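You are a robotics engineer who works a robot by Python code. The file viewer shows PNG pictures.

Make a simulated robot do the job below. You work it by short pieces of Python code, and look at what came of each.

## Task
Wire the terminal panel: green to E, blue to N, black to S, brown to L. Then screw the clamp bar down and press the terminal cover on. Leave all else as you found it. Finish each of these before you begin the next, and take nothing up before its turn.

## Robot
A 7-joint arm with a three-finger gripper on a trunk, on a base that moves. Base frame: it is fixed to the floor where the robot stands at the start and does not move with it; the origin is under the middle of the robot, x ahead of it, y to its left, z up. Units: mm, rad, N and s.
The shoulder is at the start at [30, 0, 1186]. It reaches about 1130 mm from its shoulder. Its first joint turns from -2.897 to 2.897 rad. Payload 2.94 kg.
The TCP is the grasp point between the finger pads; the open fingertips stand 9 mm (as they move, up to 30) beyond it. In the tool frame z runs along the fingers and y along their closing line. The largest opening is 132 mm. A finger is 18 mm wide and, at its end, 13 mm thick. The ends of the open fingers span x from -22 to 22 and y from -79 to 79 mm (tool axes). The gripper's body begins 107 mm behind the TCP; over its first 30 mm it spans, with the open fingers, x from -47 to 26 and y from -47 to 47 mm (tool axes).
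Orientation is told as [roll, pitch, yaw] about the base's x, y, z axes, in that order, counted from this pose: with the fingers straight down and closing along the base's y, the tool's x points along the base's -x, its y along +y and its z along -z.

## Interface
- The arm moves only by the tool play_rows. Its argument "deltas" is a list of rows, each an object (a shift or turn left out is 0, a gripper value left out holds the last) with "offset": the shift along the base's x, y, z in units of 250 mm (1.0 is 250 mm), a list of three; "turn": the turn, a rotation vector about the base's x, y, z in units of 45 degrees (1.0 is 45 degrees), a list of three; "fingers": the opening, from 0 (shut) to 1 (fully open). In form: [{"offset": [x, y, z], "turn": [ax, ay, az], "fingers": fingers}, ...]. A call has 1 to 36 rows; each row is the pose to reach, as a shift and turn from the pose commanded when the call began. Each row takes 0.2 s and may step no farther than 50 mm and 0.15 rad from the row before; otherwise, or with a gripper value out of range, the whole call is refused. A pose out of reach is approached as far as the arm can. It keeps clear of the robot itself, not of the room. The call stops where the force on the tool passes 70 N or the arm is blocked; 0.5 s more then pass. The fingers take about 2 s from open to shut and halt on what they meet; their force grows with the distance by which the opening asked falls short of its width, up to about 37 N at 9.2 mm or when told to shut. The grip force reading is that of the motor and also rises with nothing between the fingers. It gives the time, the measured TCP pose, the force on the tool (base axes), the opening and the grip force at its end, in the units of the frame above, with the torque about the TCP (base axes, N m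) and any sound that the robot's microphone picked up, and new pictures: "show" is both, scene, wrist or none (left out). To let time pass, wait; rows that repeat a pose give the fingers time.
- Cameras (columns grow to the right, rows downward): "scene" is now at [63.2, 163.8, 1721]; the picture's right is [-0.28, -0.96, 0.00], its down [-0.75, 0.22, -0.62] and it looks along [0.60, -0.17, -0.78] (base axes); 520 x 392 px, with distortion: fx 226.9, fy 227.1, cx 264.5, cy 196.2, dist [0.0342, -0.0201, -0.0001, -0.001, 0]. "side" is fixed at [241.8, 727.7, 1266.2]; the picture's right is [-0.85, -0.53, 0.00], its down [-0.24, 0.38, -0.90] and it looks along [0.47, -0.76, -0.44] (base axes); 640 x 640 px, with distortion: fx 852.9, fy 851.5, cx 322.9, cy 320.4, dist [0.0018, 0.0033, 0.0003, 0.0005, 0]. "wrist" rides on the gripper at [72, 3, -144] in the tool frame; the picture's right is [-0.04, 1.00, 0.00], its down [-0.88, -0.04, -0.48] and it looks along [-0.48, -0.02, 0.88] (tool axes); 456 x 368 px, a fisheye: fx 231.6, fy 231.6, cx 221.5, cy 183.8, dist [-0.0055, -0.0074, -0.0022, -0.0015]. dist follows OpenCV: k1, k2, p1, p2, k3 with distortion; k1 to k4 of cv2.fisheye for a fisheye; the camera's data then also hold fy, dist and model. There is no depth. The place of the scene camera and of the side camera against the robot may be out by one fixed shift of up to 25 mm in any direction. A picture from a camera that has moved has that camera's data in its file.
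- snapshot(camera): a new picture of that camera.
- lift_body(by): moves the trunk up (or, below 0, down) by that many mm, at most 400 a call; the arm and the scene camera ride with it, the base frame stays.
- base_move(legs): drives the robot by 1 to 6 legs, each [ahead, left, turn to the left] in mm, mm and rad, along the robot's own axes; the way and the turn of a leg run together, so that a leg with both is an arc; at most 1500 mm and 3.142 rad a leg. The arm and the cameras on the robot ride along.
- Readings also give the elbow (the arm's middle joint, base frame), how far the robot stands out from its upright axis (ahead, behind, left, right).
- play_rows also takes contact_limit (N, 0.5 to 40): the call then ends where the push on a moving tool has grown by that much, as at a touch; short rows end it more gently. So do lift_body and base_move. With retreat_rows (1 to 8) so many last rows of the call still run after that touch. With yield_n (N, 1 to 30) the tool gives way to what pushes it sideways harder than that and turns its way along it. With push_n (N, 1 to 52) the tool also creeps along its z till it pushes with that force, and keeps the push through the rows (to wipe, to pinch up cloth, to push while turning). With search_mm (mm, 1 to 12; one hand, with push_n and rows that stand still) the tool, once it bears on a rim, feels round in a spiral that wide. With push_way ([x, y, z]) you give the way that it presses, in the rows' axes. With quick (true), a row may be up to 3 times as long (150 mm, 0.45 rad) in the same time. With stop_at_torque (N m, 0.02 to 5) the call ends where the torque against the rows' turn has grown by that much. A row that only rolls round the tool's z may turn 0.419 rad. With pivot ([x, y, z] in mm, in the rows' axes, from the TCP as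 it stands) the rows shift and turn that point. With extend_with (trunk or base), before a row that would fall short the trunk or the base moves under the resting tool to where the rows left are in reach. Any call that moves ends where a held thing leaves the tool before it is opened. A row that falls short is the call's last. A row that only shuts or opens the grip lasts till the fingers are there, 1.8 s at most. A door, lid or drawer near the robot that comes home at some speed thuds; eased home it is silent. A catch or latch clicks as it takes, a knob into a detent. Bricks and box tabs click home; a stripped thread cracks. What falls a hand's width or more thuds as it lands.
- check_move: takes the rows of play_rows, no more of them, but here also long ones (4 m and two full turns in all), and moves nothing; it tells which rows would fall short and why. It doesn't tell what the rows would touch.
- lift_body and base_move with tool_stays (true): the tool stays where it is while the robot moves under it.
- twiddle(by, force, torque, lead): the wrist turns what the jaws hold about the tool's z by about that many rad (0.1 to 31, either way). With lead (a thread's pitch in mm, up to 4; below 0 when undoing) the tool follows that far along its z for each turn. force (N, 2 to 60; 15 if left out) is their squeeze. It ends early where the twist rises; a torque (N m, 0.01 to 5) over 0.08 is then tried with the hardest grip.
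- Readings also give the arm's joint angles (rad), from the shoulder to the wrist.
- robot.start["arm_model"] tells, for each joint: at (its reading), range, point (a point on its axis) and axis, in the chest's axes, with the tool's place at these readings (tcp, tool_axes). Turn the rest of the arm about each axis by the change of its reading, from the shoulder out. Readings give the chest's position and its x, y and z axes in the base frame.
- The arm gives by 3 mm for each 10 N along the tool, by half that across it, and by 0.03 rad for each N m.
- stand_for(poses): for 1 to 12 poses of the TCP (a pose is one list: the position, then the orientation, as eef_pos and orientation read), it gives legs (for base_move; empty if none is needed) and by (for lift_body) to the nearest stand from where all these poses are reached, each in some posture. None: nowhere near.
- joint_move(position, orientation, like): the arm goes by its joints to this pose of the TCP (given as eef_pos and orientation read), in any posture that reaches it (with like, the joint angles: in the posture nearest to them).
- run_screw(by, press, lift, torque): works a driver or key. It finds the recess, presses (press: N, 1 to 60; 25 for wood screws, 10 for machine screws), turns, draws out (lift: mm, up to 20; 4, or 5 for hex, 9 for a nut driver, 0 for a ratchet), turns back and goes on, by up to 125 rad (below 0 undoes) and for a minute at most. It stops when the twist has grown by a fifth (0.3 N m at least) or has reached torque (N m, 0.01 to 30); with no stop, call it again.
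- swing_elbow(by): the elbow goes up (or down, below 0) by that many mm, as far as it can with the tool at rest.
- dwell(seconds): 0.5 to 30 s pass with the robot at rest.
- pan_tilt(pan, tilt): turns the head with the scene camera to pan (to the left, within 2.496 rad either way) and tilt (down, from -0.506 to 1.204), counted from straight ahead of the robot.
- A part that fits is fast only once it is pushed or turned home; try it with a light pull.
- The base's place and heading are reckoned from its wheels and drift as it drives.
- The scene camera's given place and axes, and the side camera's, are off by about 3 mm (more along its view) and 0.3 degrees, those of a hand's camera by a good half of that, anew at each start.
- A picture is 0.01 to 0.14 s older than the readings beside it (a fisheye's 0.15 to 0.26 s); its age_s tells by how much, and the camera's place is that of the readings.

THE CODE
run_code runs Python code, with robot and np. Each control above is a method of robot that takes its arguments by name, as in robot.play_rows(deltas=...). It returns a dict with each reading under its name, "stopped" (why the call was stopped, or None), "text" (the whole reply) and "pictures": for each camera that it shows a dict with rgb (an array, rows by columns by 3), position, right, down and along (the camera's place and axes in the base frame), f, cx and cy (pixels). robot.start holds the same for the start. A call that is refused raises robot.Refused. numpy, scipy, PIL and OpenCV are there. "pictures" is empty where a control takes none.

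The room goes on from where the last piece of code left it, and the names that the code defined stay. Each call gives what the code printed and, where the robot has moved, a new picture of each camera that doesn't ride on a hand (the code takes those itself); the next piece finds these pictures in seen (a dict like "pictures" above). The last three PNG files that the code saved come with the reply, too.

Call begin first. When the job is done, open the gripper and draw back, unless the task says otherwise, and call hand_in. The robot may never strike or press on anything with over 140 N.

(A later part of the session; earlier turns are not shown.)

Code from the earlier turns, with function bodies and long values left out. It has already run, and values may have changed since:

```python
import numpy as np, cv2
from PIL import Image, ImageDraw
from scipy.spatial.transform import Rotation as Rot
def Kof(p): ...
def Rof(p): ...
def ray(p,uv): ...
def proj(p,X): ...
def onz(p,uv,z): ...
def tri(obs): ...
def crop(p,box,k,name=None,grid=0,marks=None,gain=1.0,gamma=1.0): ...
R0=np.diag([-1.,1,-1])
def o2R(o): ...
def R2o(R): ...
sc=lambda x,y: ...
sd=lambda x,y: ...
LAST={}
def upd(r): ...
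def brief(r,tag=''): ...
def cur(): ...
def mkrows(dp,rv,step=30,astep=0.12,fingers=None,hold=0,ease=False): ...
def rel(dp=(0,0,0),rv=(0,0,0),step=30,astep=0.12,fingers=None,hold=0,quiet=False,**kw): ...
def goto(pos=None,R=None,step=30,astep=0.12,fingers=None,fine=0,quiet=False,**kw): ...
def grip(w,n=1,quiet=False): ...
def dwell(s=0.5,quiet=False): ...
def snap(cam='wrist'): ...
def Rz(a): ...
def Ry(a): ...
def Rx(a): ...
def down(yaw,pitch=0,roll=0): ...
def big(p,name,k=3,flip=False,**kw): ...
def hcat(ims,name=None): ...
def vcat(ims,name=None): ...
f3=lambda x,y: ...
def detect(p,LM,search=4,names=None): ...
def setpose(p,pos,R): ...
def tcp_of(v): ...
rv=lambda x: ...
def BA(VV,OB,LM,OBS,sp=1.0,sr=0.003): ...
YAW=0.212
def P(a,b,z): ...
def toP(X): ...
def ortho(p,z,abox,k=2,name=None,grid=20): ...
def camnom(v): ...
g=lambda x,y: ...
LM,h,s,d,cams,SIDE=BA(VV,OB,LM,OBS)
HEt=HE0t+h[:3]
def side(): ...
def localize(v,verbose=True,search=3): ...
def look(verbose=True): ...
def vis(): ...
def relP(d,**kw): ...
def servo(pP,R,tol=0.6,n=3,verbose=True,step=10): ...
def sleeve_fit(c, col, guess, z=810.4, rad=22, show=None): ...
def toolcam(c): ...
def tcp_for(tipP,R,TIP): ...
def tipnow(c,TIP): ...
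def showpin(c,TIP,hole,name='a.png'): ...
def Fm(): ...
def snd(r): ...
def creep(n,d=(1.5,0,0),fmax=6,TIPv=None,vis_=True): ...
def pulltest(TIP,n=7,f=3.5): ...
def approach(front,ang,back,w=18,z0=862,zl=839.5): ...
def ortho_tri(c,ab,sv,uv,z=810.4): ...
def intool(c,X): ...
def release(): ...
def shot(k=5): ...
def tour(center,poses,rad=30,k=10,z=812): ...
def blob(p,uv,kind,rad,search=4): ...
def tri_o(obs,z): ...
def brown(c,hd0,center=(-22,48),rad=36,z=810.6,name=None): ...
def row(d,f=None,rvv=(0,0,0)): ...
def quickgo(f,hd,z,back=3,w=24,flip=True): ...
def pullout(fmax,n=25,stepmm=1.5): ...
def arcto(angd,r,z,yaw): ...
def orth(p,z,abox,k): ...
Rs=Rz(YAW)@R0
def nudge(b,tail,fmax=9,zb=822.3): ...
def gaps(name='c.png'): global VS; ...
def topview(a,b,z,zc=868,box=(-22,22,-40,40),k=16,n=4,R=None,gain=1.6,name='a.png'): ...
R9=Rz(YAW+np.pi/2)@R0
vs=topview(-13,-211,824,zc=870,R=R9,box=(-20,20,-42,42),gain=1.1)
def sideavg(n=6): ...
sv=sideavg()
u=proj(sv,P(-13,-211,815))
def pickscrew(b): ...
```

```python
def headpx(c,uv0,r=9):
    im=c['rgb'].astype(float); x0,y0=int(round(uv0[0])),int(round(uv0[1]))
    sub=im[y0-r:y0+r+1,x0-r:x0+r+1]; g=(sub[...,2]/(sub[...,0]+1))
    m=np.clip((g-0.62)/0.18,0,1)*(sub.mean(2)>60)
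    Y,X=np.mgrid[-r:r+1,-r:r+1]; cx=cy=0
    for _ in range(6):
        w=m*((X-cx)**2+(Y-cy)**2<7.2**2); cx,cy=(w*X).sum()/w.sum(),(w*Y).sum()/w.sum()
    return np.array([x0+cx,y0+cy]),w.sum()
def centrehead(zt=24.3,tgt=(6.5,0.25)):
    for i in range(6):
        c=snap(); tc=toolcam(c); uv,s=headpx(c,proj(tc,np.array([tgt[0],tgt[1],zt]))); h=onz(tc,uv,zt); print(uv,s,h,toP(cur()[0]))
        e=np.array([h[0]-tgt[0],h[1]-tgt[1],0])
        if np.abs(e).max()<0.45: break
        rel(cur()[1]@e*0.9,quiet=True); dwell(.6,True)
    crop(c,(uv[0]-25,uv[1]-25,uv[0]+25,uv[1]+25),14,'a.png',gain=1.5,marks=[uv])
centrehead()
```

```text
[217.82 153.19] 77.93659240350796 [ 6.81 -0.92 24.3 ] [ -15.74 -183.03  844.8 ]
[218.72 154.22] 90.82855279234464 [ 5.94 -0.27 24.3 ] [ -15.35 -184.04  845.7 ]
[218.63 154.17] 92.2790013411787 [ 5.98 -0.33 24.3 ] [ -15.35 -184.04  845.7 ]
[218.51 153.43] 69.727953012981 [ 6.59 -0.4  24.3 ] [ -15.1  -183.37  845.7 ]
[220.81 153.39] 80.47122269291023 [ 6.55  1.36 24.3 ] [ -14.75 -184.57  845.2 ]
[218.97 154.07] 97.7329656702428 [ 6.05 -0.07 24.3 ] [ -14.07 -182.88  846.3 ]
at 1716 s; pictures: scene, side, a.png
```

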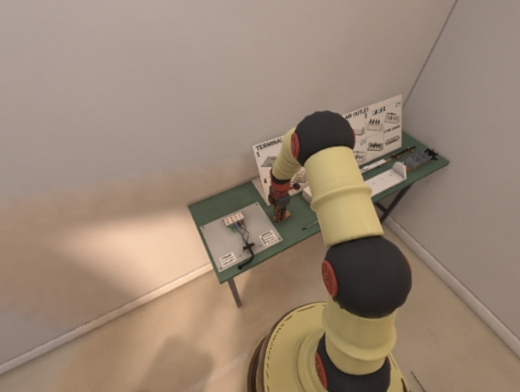

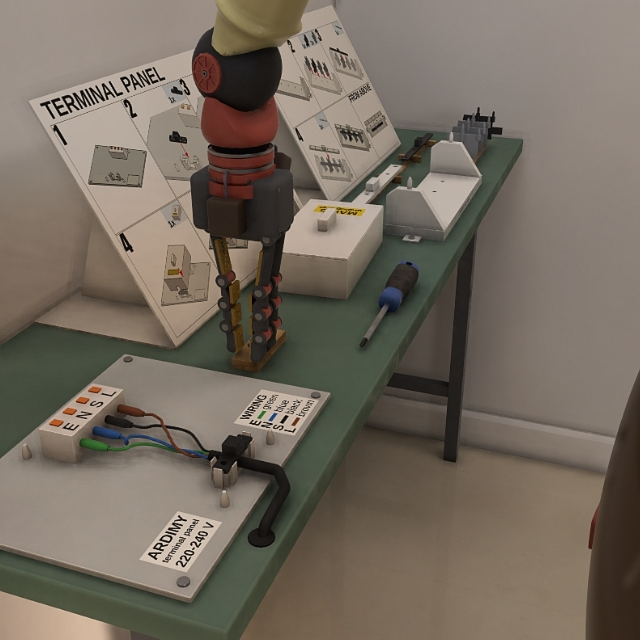

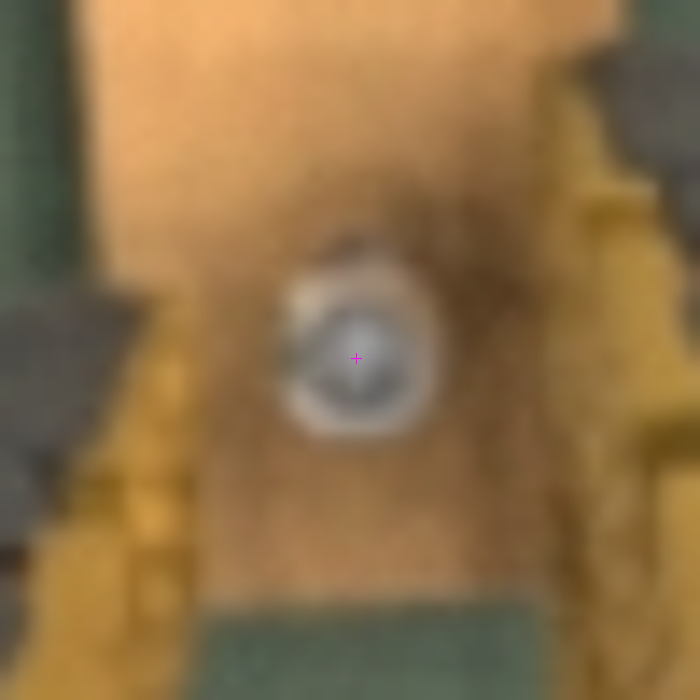

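```python
grip(13,1); grip(4,2); print(Fm()); c0=snap()
rel((0,0,4),step=1); print(Fm())
rel((0,0,30),step=3); dwell(.5,True)
c=look(); sv=sideavg(4); p,R=c['T']
u=proj(sv,p+R@[6.5,0,30]); w=proj(toolcam(c),np.array([6.5,0,26]))
hcat([crop(sv,(u[0]-25,u[1]-20,u[0]+25,u[1]+30),14,gain=1.6,grid=5),crop(c0,(w[0]-18,w[1]-25,w[0]+18,w[1]+25),14,gain=1.5),crop(c,(w[0]-18,w[1]-25,w[0]+18,w[1]+25),14,gain=1.5,grid=5)],'a.png')
```

```text
t 1716.7 pos [728.7, 81.4, 846.8] ori [-0.007, 0.002, 1.787] F [-0.8, 0.1, 0.7] T [-0.03, -0.01, -0.02] w 13.1 gf 0.0 stop None ['mean force: [-0.21, 0.0, -0.03]', "joints allow a turn about the tool's z of: [4.887, -1.047]"]
 t 1717.5 pos [728.5, 81.7, 846.6] ori [-0.005, 0.002, 1.787] F [-0.3, -0.4, 0.0] T [0.01, -0.06, 0.01] w 9.1 gf 25.7 stop None ['mean force: [0.15, 0.19, 0.29]', "joints allow a turn about the tool's z of: [4.887, -1.047]"]
[0.15 0.01 0.36]
 t 1719.1 pos [729.4, 82.1, 850.8] ori [-0.005, 0.002, 1.787] F [-0.6, -0.3, -0.3] T [-0.01, -0.02, -0.03] w 9.1 gf 26.1 stop None ["joints allow a turn about the tool's z of: [4.887, -1.047]"]
[ 0.07 -0.23  0.16]
 t 1721.8 pos [728.9, 81.6, 880.1] ori [-0.007, 0.002, 1.787] F [0.5, 0.3, 0.2] T [0.01, 0.0, 0.0] w 9.1 gf 25.7 stop None ["joints allow a turn about the tool's z of: [4.887, -1.047]"]
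loc n 2 tcp(panel) [ -14.6  -182.49  879.6 ] ori [  -3.8    3.1 1576.5] corr [ 0.41 -0.85  0.02 -0.18 -0.4   0.28] vs read [ 1.51  1.28 -0.3 ]
at 1722 s; pictures: scene, side, a.png
```

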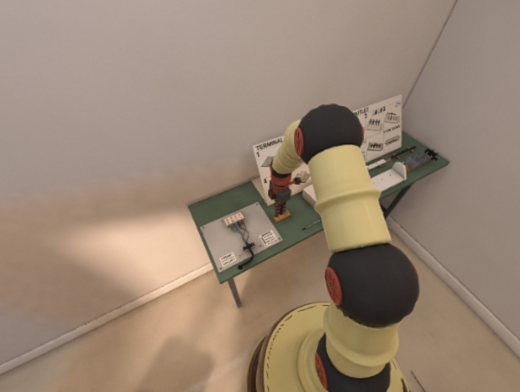

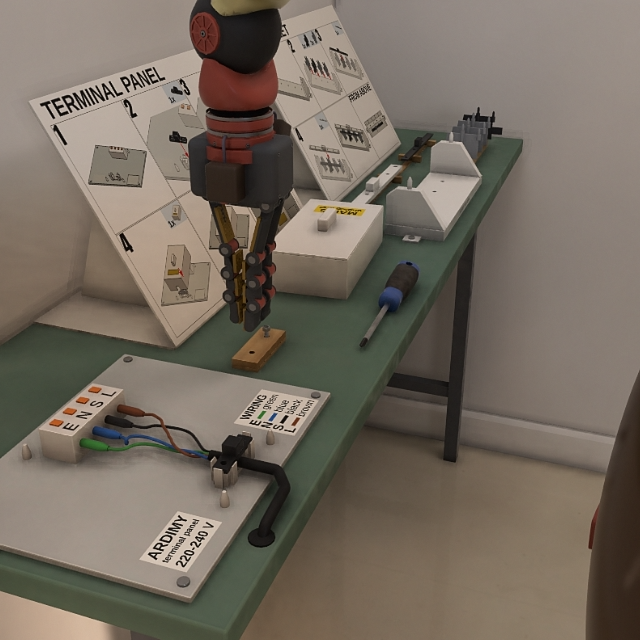

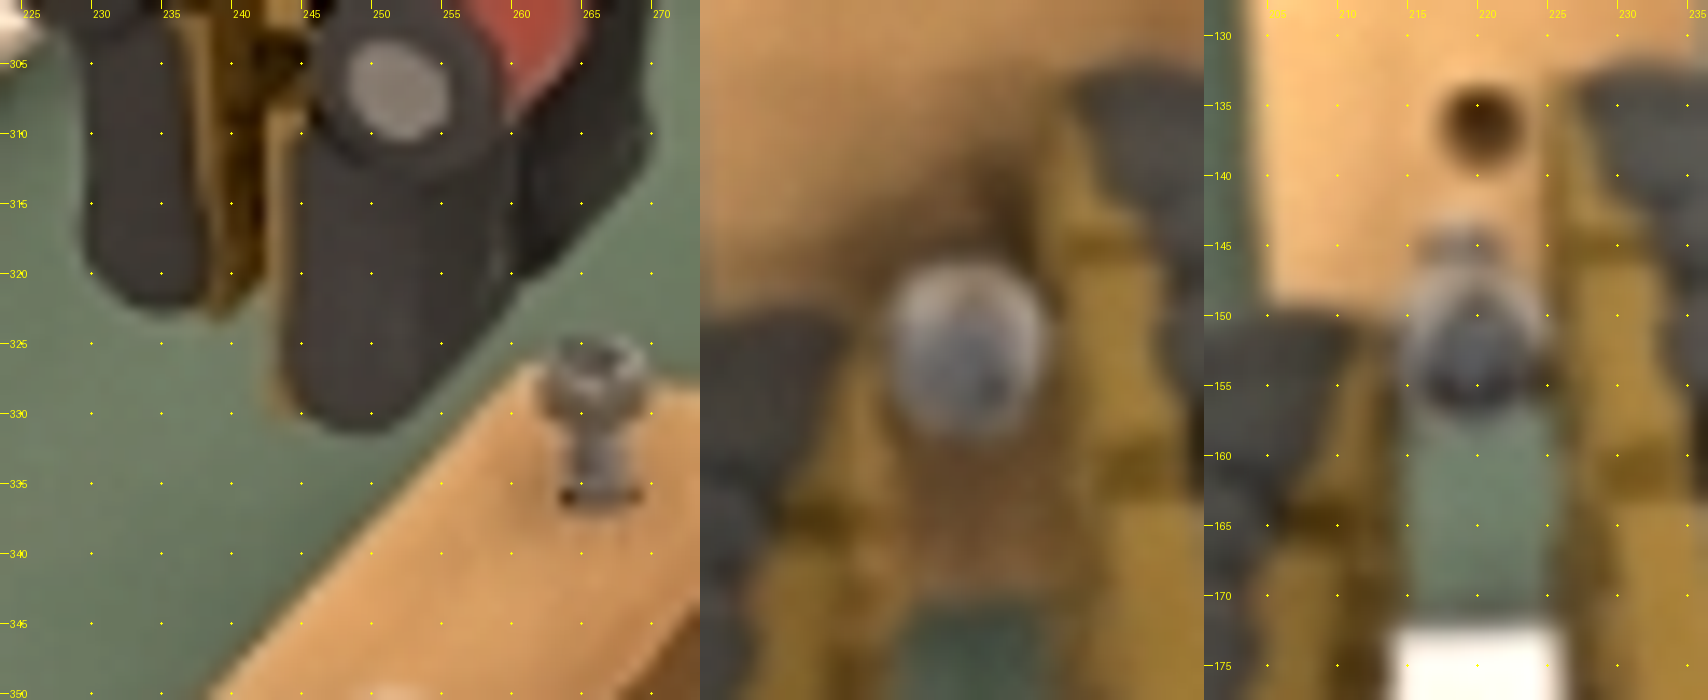

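```python
def showscrew(name='a.png'):
    obs=[]; ims=[]
    Q=P(-30,60,900)
    v=SIDE['position']-Q; az=np.arctan2(v[1],v[0]); el=np.arctan2(v[2],np.hypot(v[0],v[1]))
    ax=np.array([np.sin(az),-np.cos(az),0])
    for yaw in (az, az-np.pi/2):
        R=Rot.from_rotvec(ax*el*0.9).as_matrix()@Rz(yaw)@R0
        goto(Q-R@[6.5,0,30],R,quiet=True,step=25); dwell(.8,True)
        c=look(False); sv=sideavg(4); p,Rc=c['T']
        # side camera in tool frame
        st=setpose(sv,Rc.T@(sv['position']-p),Rc.T@Rof(sv)); obs.append(st)
        mk=proj(st,[np.array([6.5,0.25,z]) for z in (24,28,38,44)]); u=mk[2]; print(len(c['obs']),mk.round(1).tolist())
        ims.append(crop(sv,(u[0]-20,u[1]-28,u[0]+20,u[1]+22),18,gain=1.6,grid=5,marks=mk))
    hcat(ims,name); return obs
goto(P(-20,-180,920),R9,quiet=True); goto(P(-30,40,930),R9,quiet=True)
so=showscrew()
```

```text
5 [[131.2, 394.0], [131.8, 399.0], [133.2, 411.7], [134.1, 419.3]]
8 [[132.7, 392.1], [133.3, 397.2], [134.8, 409.9], [135.7, 417.5]]
at 1733 s; pictures: scene, side, a.png
```

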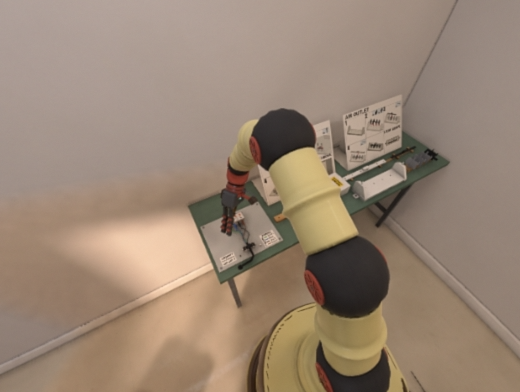

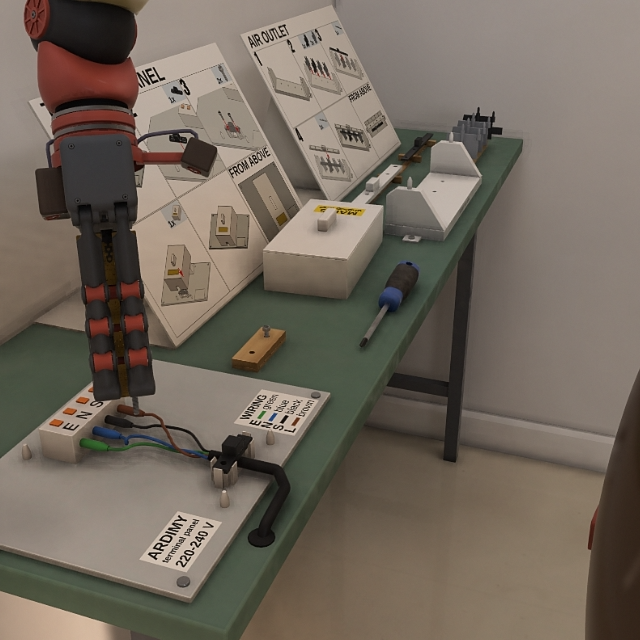

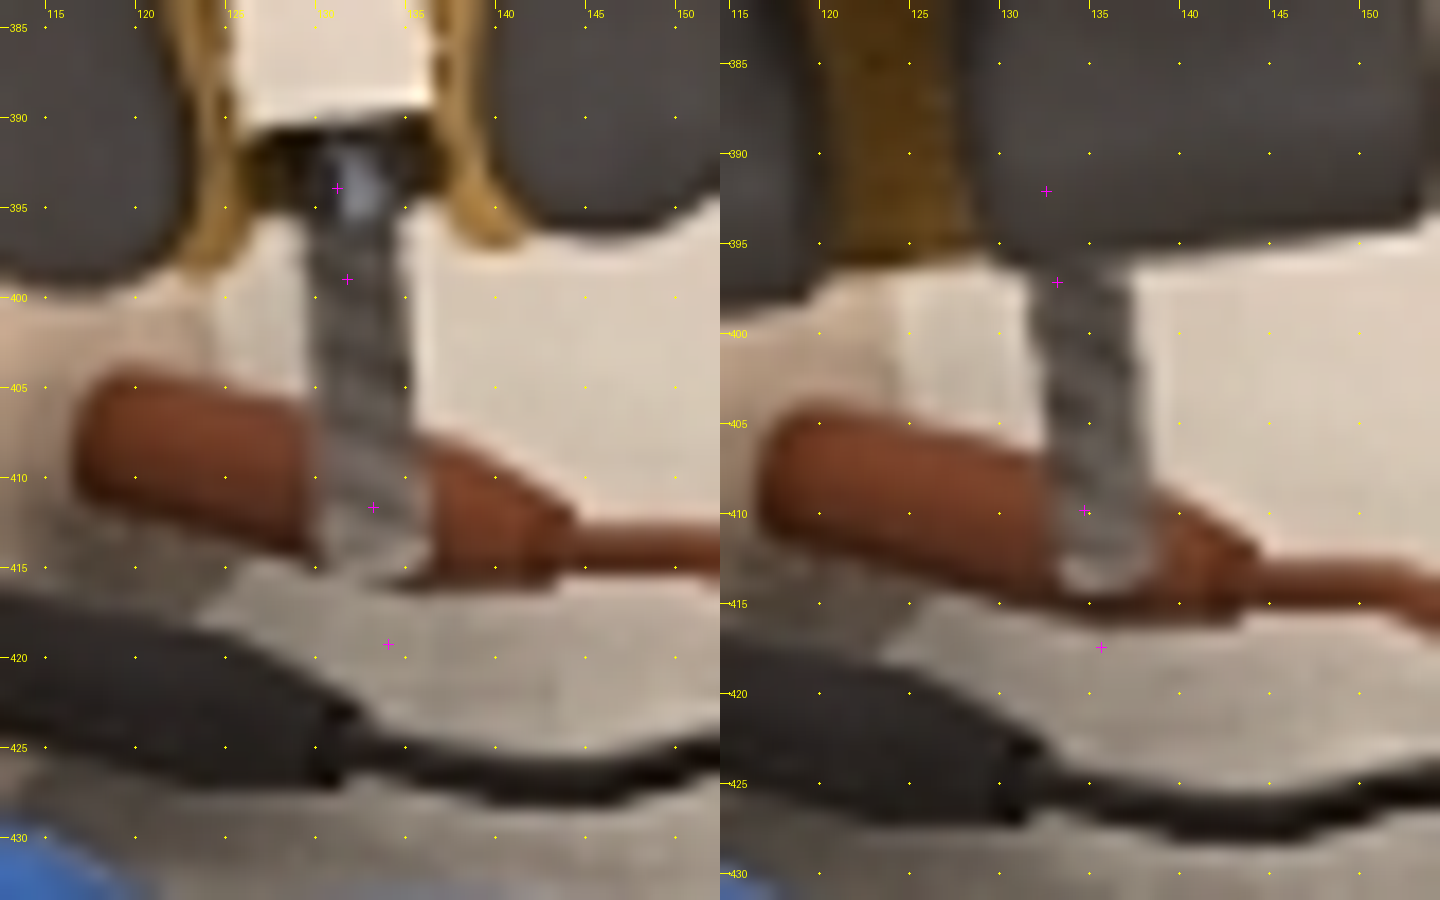

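```python
ST=np.array([6.9,0.1,42.0])
RL=Rz(YAW+np.pi/2-0.44)@R0
goto(P(-60,30,915),RL,quiet=True)
t=tcp_for((-83.2,18.2,827.5),RL,ST); print(t)
goto(P(t[0],t[1],885),RL,quiet=True)
c=servo(t,RL,tol=0.4,n=5,step=4)
def showhole(c,b,name='a.png'):
    sv=sideavg(3); p,R=c['T']; pts=[p+R@ST,P(-83.2,b,824.4)]
    u=proj(sv,pts[1]); w=proj(c,pts[1]); print('tip',tipnow(c,ST))
    hcat([crop(sv,(u[0]-22,u[1]-30,u[0]+22,u[1]+15),18,gain=1.8,gamma=0.7,marks=proj(sv,pts)),crop(c,(w[0]-18,w[1]-18,w[0]+18,w[1]+27),18,gain=1.5,gamma=0.7,marks=proj(c,pts))],name)
showhole(c,18.2)
```

```text
[-80.17  24.4  869.5 ]
servo n 8 at [-80.4   24.89 869.93] err [-0.23  0.49  0.43] rot err [-5.7 -7.2 -2.5] iters 5
tip [-83.66  18.98 827.91]
at 1741 s; pictures: scene, side, a.png
```

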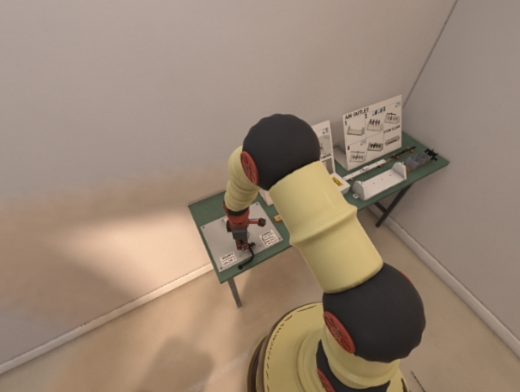

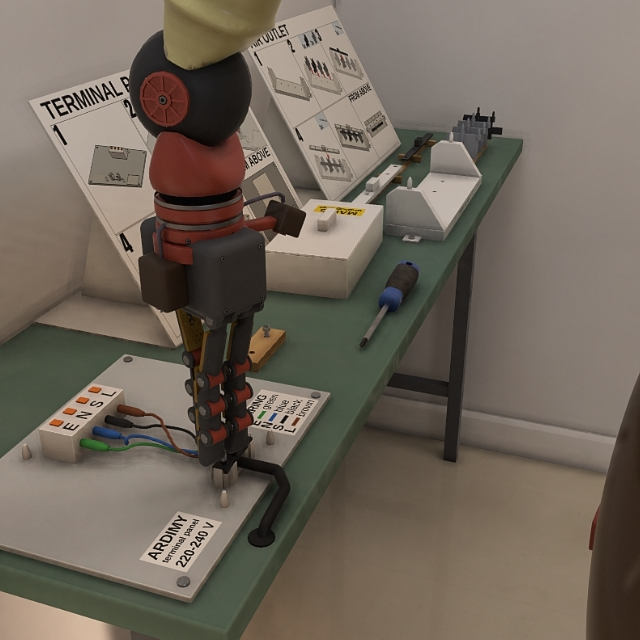

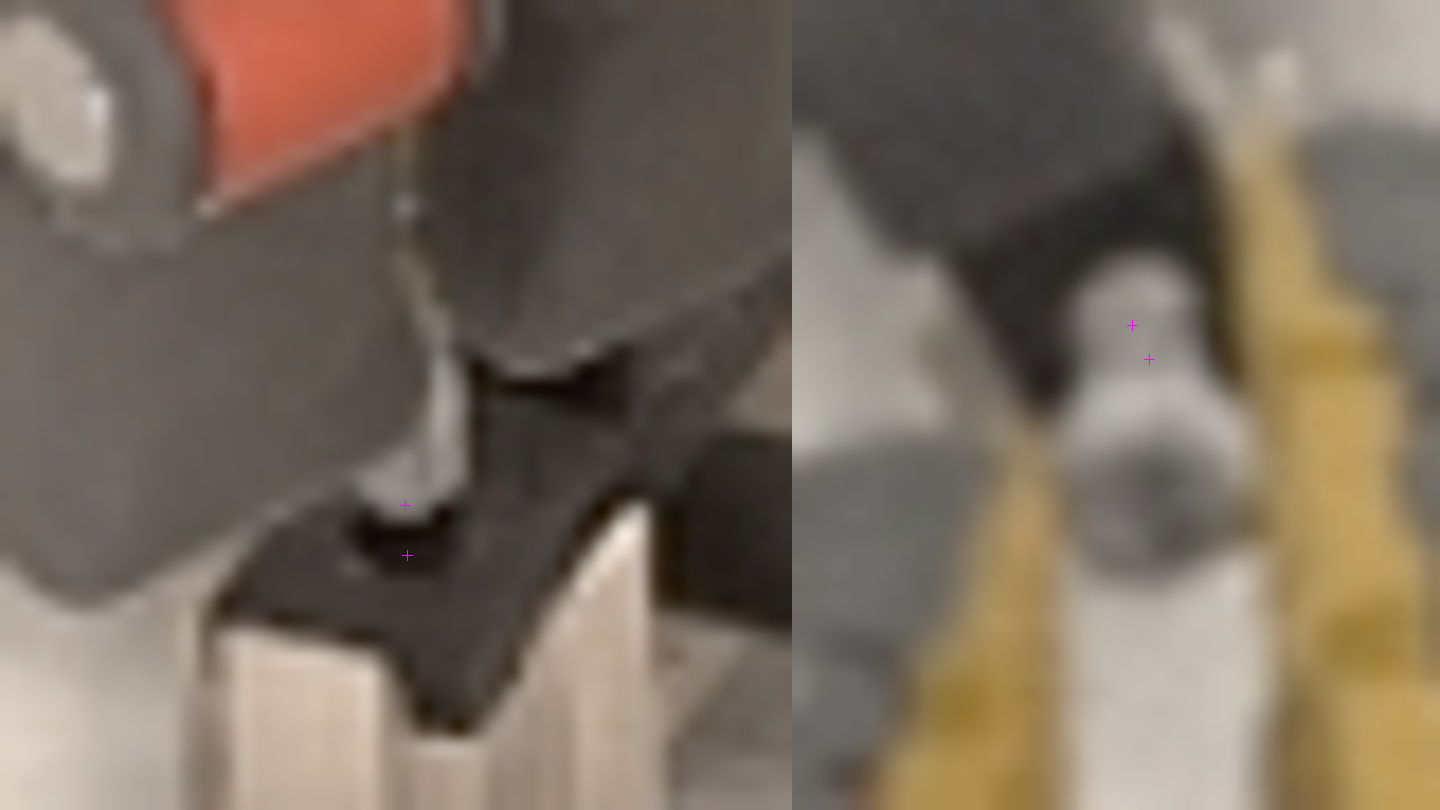

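```python
def lower(tgt,n=14,fz=2.0,zmin=814,dz=1.0,T=None):
    T=ST if T is None else T
    for i in range(n):
        c=look(False); tp=tipnow(c,T); e=np.array(tgt)-tp[:2]
        r=relP((e[0]*0.6,e[1]*0.6,-dz),quiet=True); s_=snd(r); F=Fm(); s_+=snd(LAST)
        c=look(False); tp=tipnow(c,T); print(tp,F,LAST['grip_width'],s_)
        if F[2]>fz or np.abs(F[:2]).max()>4 or tp[2]<zmin: break
    return c
c=lower((-83.0,18.2)); showhole(c,18.2)
```

```text
[-83.1   18.71 827.3 ] [-0.07 -0.31  0.09] 9.1 []
[-83.79  18.11 826.33] [ 0.1   0.05 -0.19] 9.1 []
[-82.76  17.91 825.5 ] [ 0.25 -0.08  0.03] 9.1 []
[-83.46  18.3  824.06] [ 0.19  0.25 -0.39] 9.1 []
[-84.25  17.76 823.24] [-0.14  0.19 -0.26] 9.1 []
[-82.2   17.93 821.84] [-0.07 -0.15 -0.04] 9.1 []
[-82.64  18.47 821.46] [-0.32  0.12  0.04] 9.1 []
[-82.94  18.61 819.73] [-0.31 -0.08  0.15] 9.1 []
[-82.82  18.09 819.38] [ 0.22 -0.02  0.31] 9.1 []
[-82.97  18.98 817.84] [-0.13 -0.34 -0.04] 9.1 []
[-83.47  19.07 817.41] [ 0.07 -0.98 -0.35] 9.1 []
[-82.86  18.92 815.69] [-0.02  0.17  0.33] 9.1 []
[-82.65  17.66 814.72] [-0.19  0.08 -0.41] 9.1 []
[-83.19  18.25 813.6 ] [ 0.02 -0.12  0.36] 9.1 []
tip [-83.19  18.25 813.6 ]
at 1755 s; pictures: scene, side, a.png
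```

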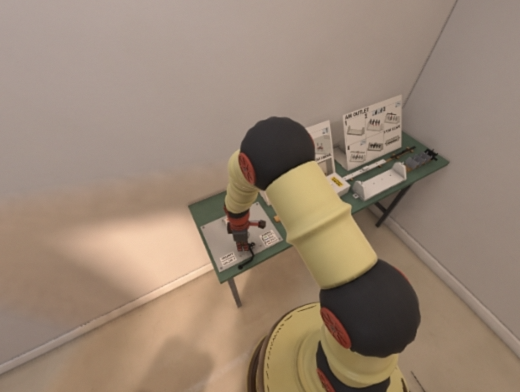

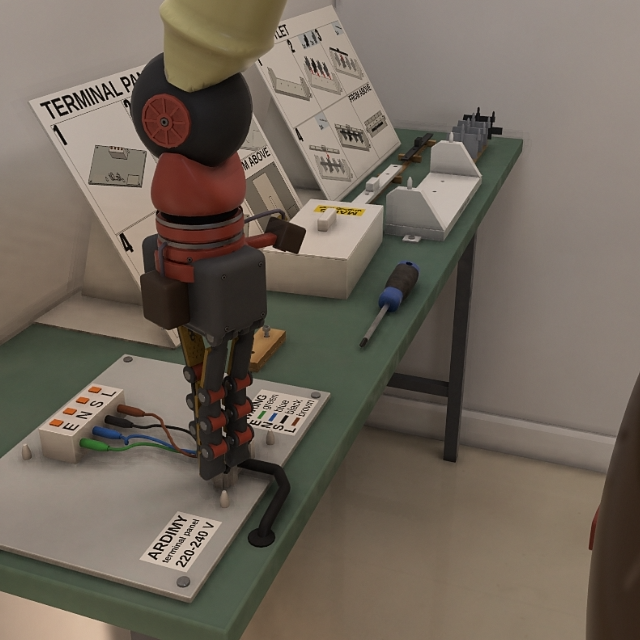

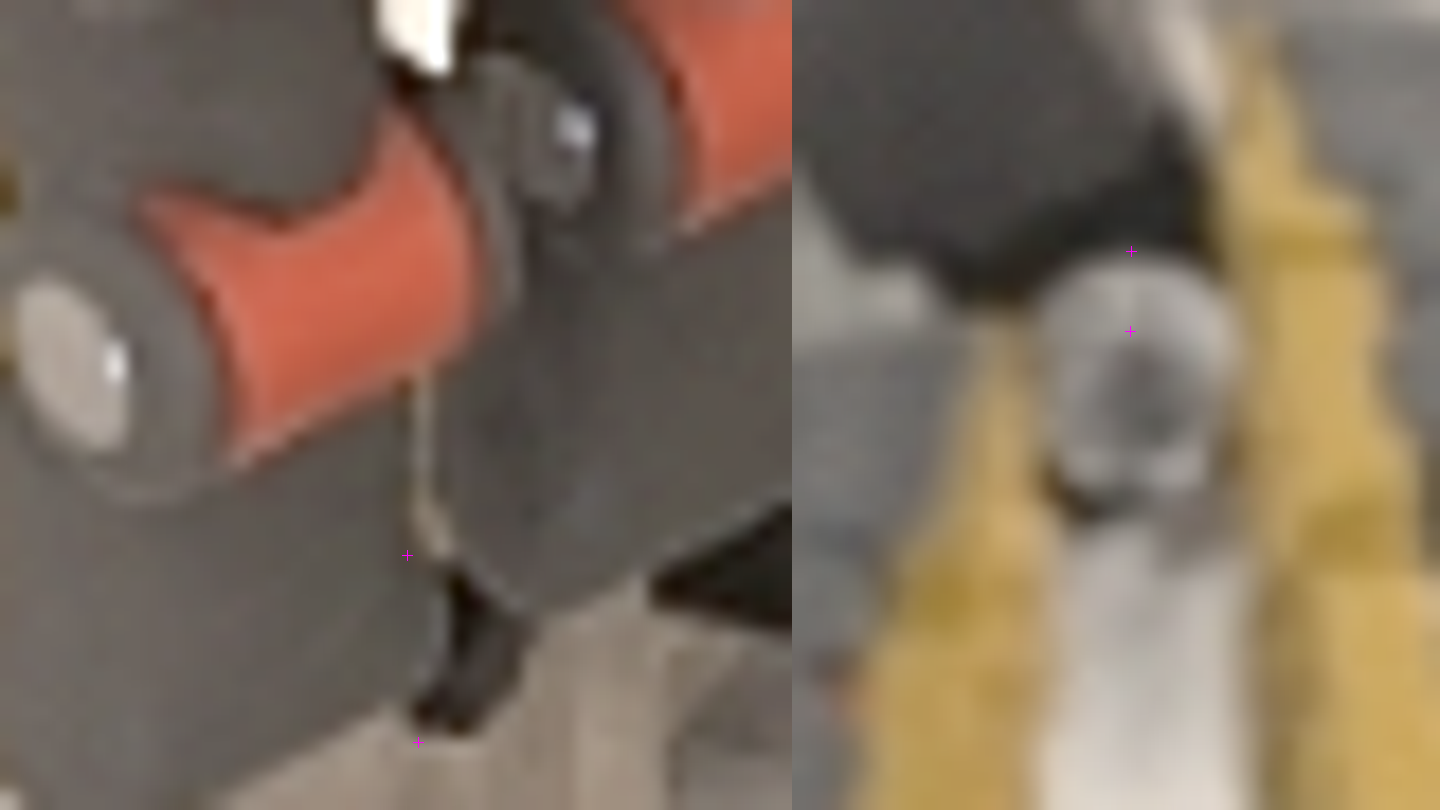

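```python
grip(13,1); grip(17,1); rel((0,0,25),step=3); print(Fm())
goto(P(-40,-60,915),R9,quiet=True); dwell(.5,True)
sv=sideavg(); u=proj(sv,P(-83,10,823)); crop(sv,(u[0]-25,u[1]-25,u[0]+25,u[1]+25),18,'c.png',gain=1.6,gamma=.8,marks=proj(sv,[P(-83.2,18.1,z) for z in (824.4,828,832)]))
```

```text
t 1755.8 pos [621.6, 271.3, 855.6] ori [0.007, -0.002, 1.344] F [1.5, -0.2, -0.5] T [-0.01, -0.04, 0.03] w 12.9 gf 0.1 stop None ['mean force: [0.63, 0.04, 0.03]', "joints allow a turn about the tool's z of: [4.014, -1.92]"]
 t 1756.3 pos [622.5, 272.2, 854.9] ori [0.009, 0.0, 1.346] F [-0.4, 1.2, -0.9] T [0.02, 0.01, 0.01] w 16.7 gf 0.2 stop None ['mean force: [0.59, 0.09, 0.01]', "joints allow a turn about the tool's z of: [4.014, -1.92]"]
 t 1758.4 pos [621.9, 271.3, 880.8] ori [0.007, -0.002, 1.345] F [-0.3, 0.4, 0.8] T [0.01, 0.02, 0.0] w 16.7 gf 0.1 stop None ["joints allow a turn about the tool's z of: [4.014, -1.92]"]
[ 0.01 -0.27  0.  ]
at 1761 s; pictures: scene, side, c.png
```

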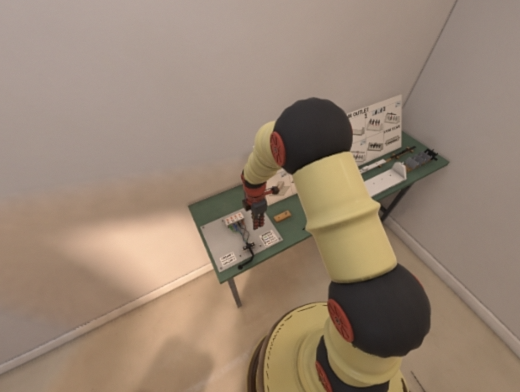

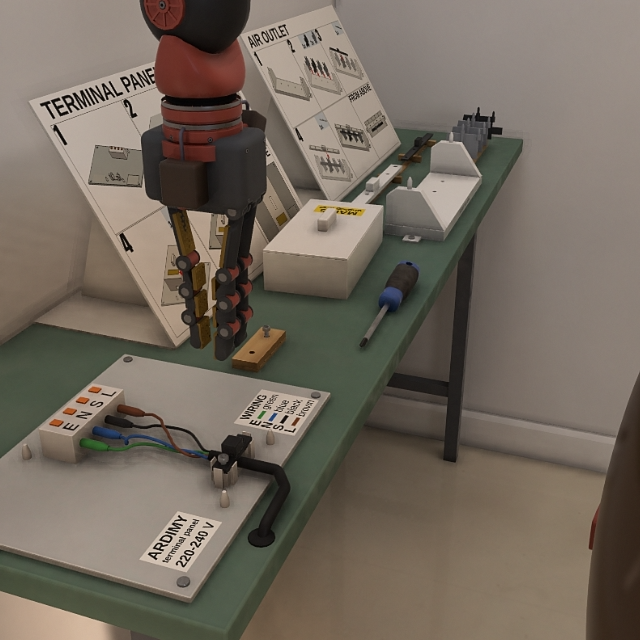

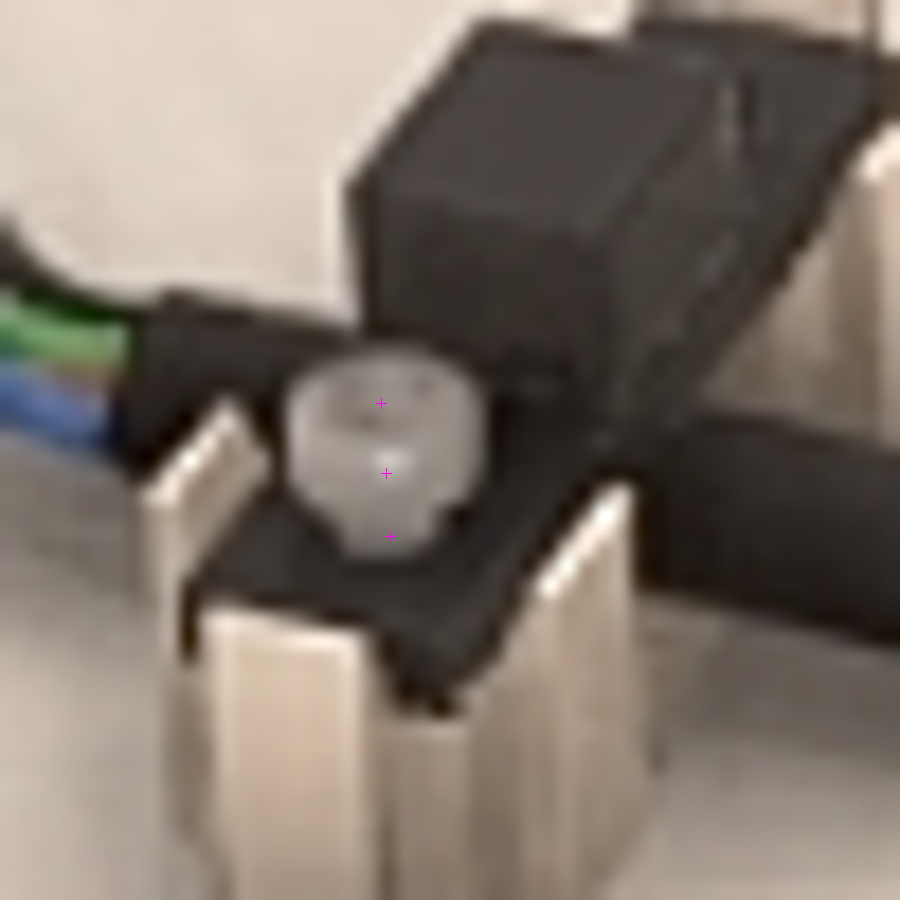

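```python
grip(19,1,True)
t=tcp_for((-15,-230.2,818.0),R9,np.array([6.5,0.25,28.4]))
goto(P(t[0],t[1],890),R9,quiet=True,fine=1)
goto(P(t[0],t[1],t[2]+10),R9,quiet=True,step=6,fine=2); dwell(.5,True); c=look()
goto(P(*t),R9,quiet=True,step=3,fine=2); dwell(.5,True); print(Fm(),toP(cur()[0]),t); c=look()
centrehead(tgt=(6.3,0.25))
sv=side(); u=proj(sv,P(-15,-230,821)); p,R=cur()
crop(sv,(u[0]-30,u[1]-25,u[0]+30,u[1]+25),14,'b.png',gain=1.6,marks=proj(sv,[P(-15,-230.2,821)]+[p+R@[x,y,28.3] for x,y in ((-9,-9.5),(-22,9.5))]))
```

```text
loc n 1 tcp(panel) [ -13.61 -224.09  857.06] ori [  10.6    2.5 1572.1] corr [-0.29  0.64  0.42  0.25 -0.09  0.31] vs read [-0.05  0.12  1.56]
[ 0.21 -0.27 -0.22] [ -14.29 -224.26  847.  ] [ -14.75 -223.7   846.4 ]
loc n 1 tcp(panel) [ -13.29 -223.4   847.31] ori [  -1.3   -0.9 1573.1] corr [-0.33  0.24  0.08  0.06  0.02  0.2 ] vs read [1.   0.86 0.31]
[221.06 154.29] 88.09093174720766 [ 5.8   1.52 24.3 ] [ -14.29 -224.26  847.  ]
[220.52 152.89] 68.03456080661124 [ 6.97  1.15 24.3 ] [ -15.53 -223.38  846.8 ]
[217.25 154.96] 69.88068272310969 [ 5.37 -1.42 24.3 ] [ -16.59 -225.91  846.4 ]
[220.18 153.28] 76.43087665597312 [ 6.66  0.88 24.3 ] [ -14.79 -223.74  846.4 ]
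[220.47 152.75] 71.47004323984069 [ 7.08  1.12 24.3 ] [ -15.31 -224.24  845.  ]
[218.35 152.84] 68.42996453116606 [ 7.07 -0.5  24.3 ] [ -16.46 -223.89  847.5 ]
at 1777 s; pictures: scene, side, a.png, b.png
```

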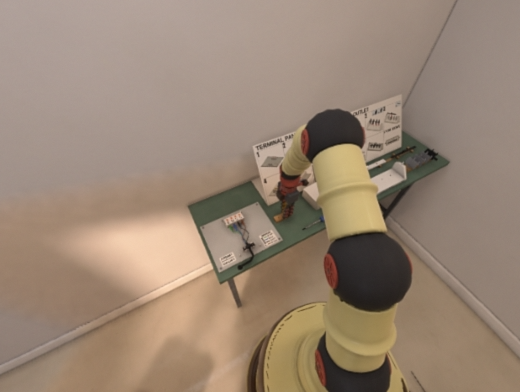

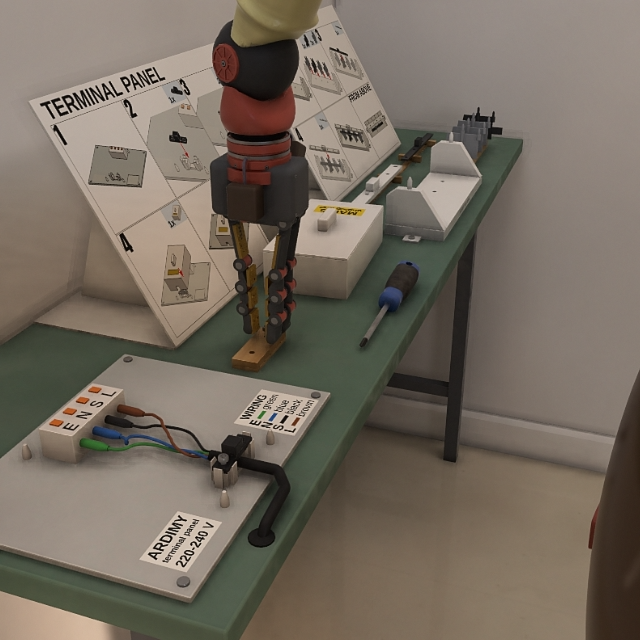

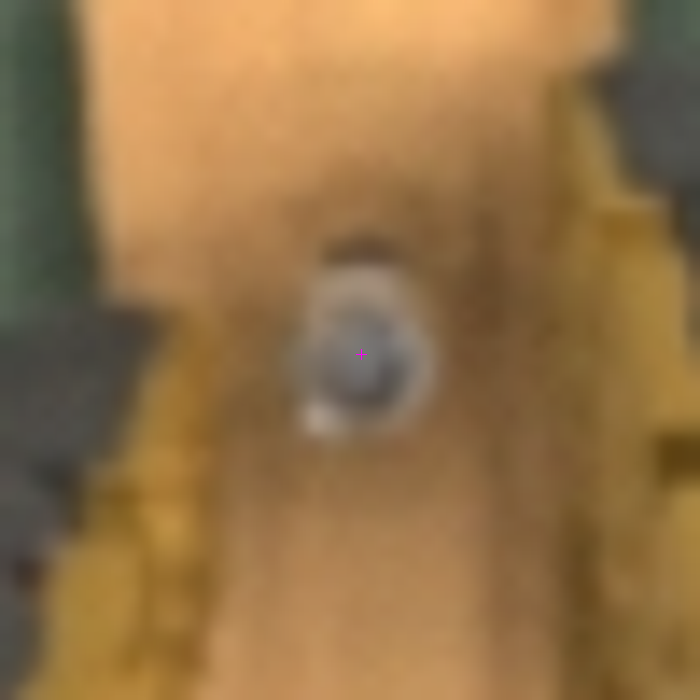

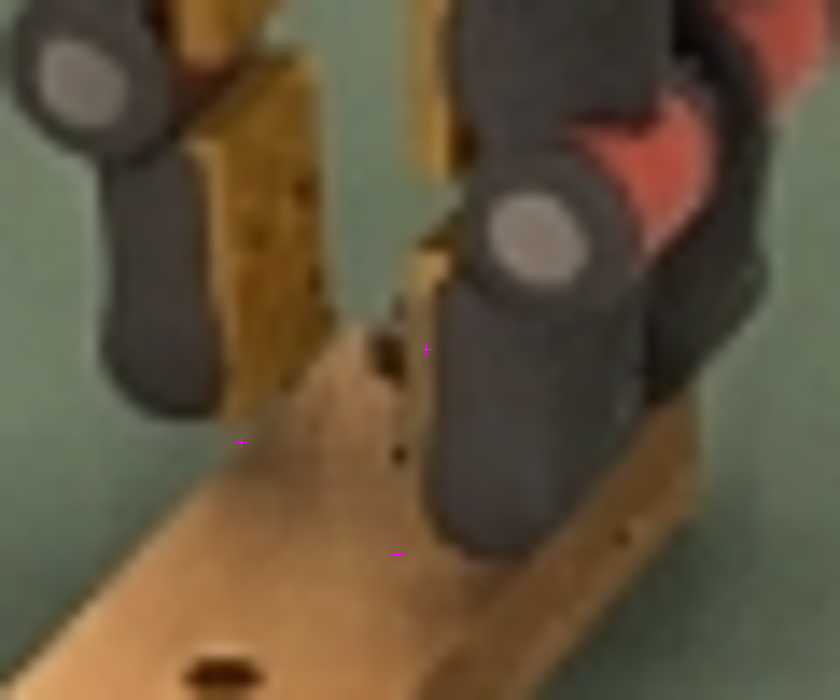

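```python
for i in range(8):
    c=snap(); tc=toolcam(c); uv,s=headpx(c,proj(tc,np.array([6.3,0.25,24.3]))); z=cur()[0][2]; h=onz(tc,uv,z-822.1); print(h,z)
    e=np.array([h[0]-6.3,h[1]-0.25,z-846.0])
    if abs(e[0])<0.8 and abs(e[1])<0.8 and abs(e[2])<0.6: break
    rel(cur()[1]@e*0.6,quiet=True); dwell(.6,True)
grip(13,1); grip(4,2); print(Fm()); c0=snap()
rel((0,0,4),step=1); print(Fm())
rel((0,0,30),step=3); dwell(.5,True)
c=snap(); w=proj(toolcam(c),np.array([6.5,0,26]))
crop(c,(w[0]-18,w[1]-25,w[0]+18,w[1]+25),14,'b.png',gain=1.5,grid=5)
goto(P(-20,-180,920),R9,quiet=True); goto(P(-30,40,930),R9,quiet=True)
so=showscrew()
```

```text
[ 6.12 -0.06 24.7 ] 846.8
[ 6.39  0.81 24.3 ] 846.4
 t 1779.3 pos [737.1, 41.7, 846.3] ori [-0.007, 0.002, 1.783] F [-0.4, -1.4, 0.1] T [0.0, -0.01, 0.0] w 12.8 gf 0.1 stop None ['mean force: [0.09, -0.13, -0.06]', "joints allow a turn about the tool's z of: [4.887, -1.047]"]
 t 1780.5 pos [737.7, 42.5, 846.6] ori [-0.006, 0.003, 1.782] F [-0.7, 0.0, 0.1] T [0.01, 0.04, 0.02] w 8.7 gf 16.0 stop None ['mean force: [-0.03, 0.17, 0.17]', "joints allow a turn about the tool's z of: [4.887, -1.047]"]
[-0.04  0.22  0.56]
 t 1782.1 pos [739.5, 41.4, 851.2] ori [-0.006, 0.003, 1.782] F [-0.4, -1.6, -0.5] T [-0.02, 0.01, -0.02] w 8.7 gf 15.7 stop None ["joints allow a turn about the tool's z of: [4.887, -1.047]"]
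[-0.07 -0.05  0.19]
 t 1784.9 pos [738.1, 40.6, 880.8] ori [-0.006, 0.003, 1.782] F [0.2, 0.3, -0.5] T [0.0, -0.01, 0.02] w 8.7 gf 15.9 stop None ["joints allow a turn about the tool's z of: [4.887, -1.047]"]
5 [[128.9, 392.4], [129.5, 397.5], [131.0, 410.2], [131.8, 417.8]]
8 [[134.1, 391.3], [134.7, 396.4], [136.3, 409.0], [137.3, 416.6]]
at 1795 s; pictures: scene, side, b.png, a.png
```

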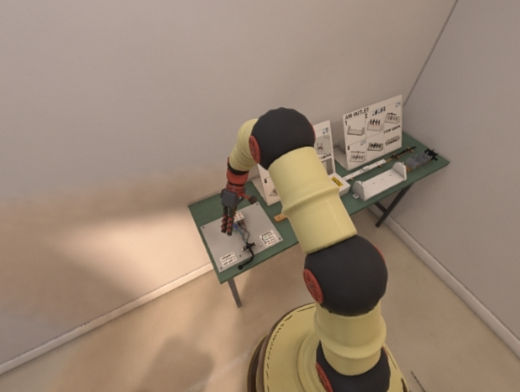

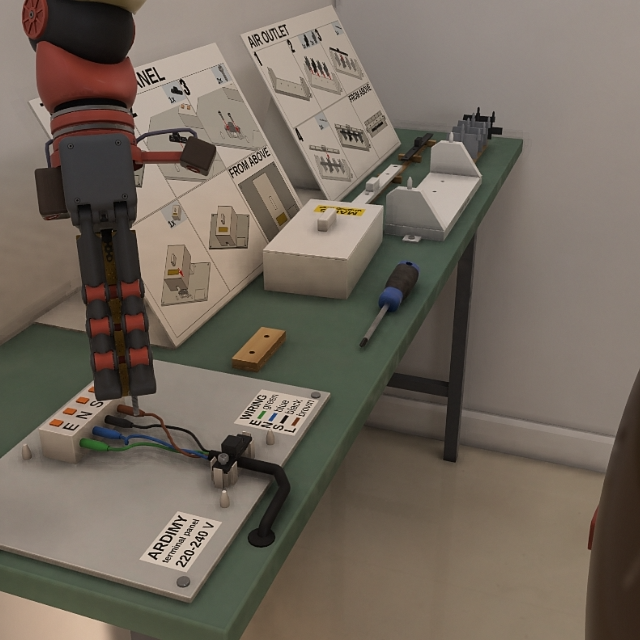

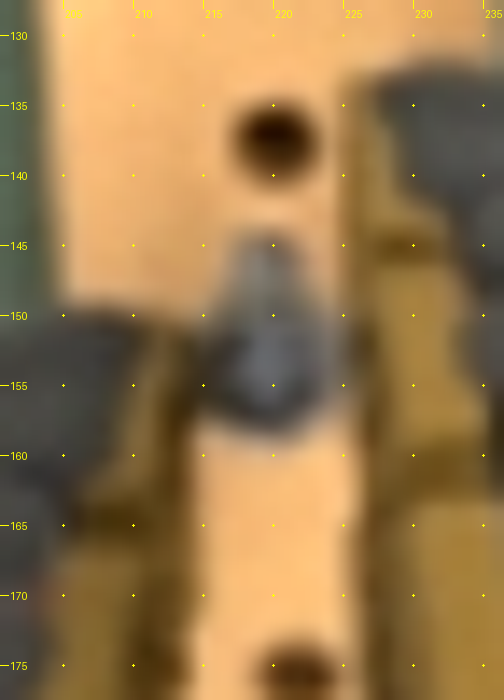

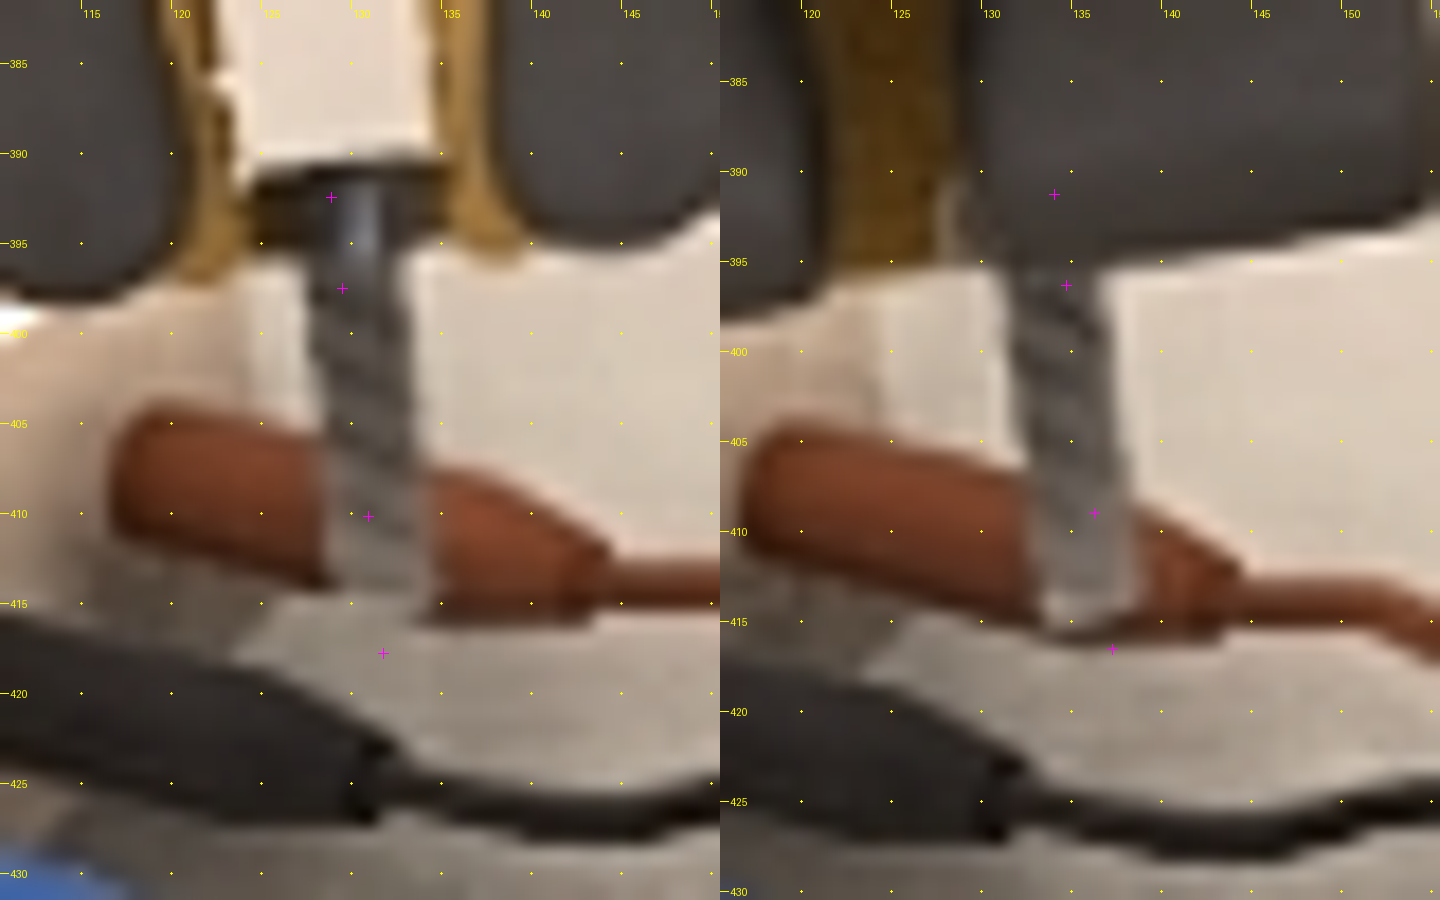

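```python
ST=np.array([5.8,0.3,43.2])
RR=Rz(YAW-np.pi/2-0.44)@R0
goto(P(-50,0,920),Rs,quiet=True)
goto(P(-70,-20,915),RR,quiet=True)
t=tcp_for((-83.2,-17.8,827.5),RR,ST); print(t)
goto(P(t[0],t[1],885),RR,quiet=True)
c=servo(t,RR,tol=0.4,n=5,step=4)
showhole(c,-17.8)
```

```text
[-85.94 -22.92 870.7 ]
servo n 6 at [-86.11 -22.57 871.09] err [-0.16  0.35  0.39] rot err [2.8 2.1 1.6] iters 5
tip [-83.29 -17.59 827.88]
at 1809 s; pictures: scene, side, a.png
```

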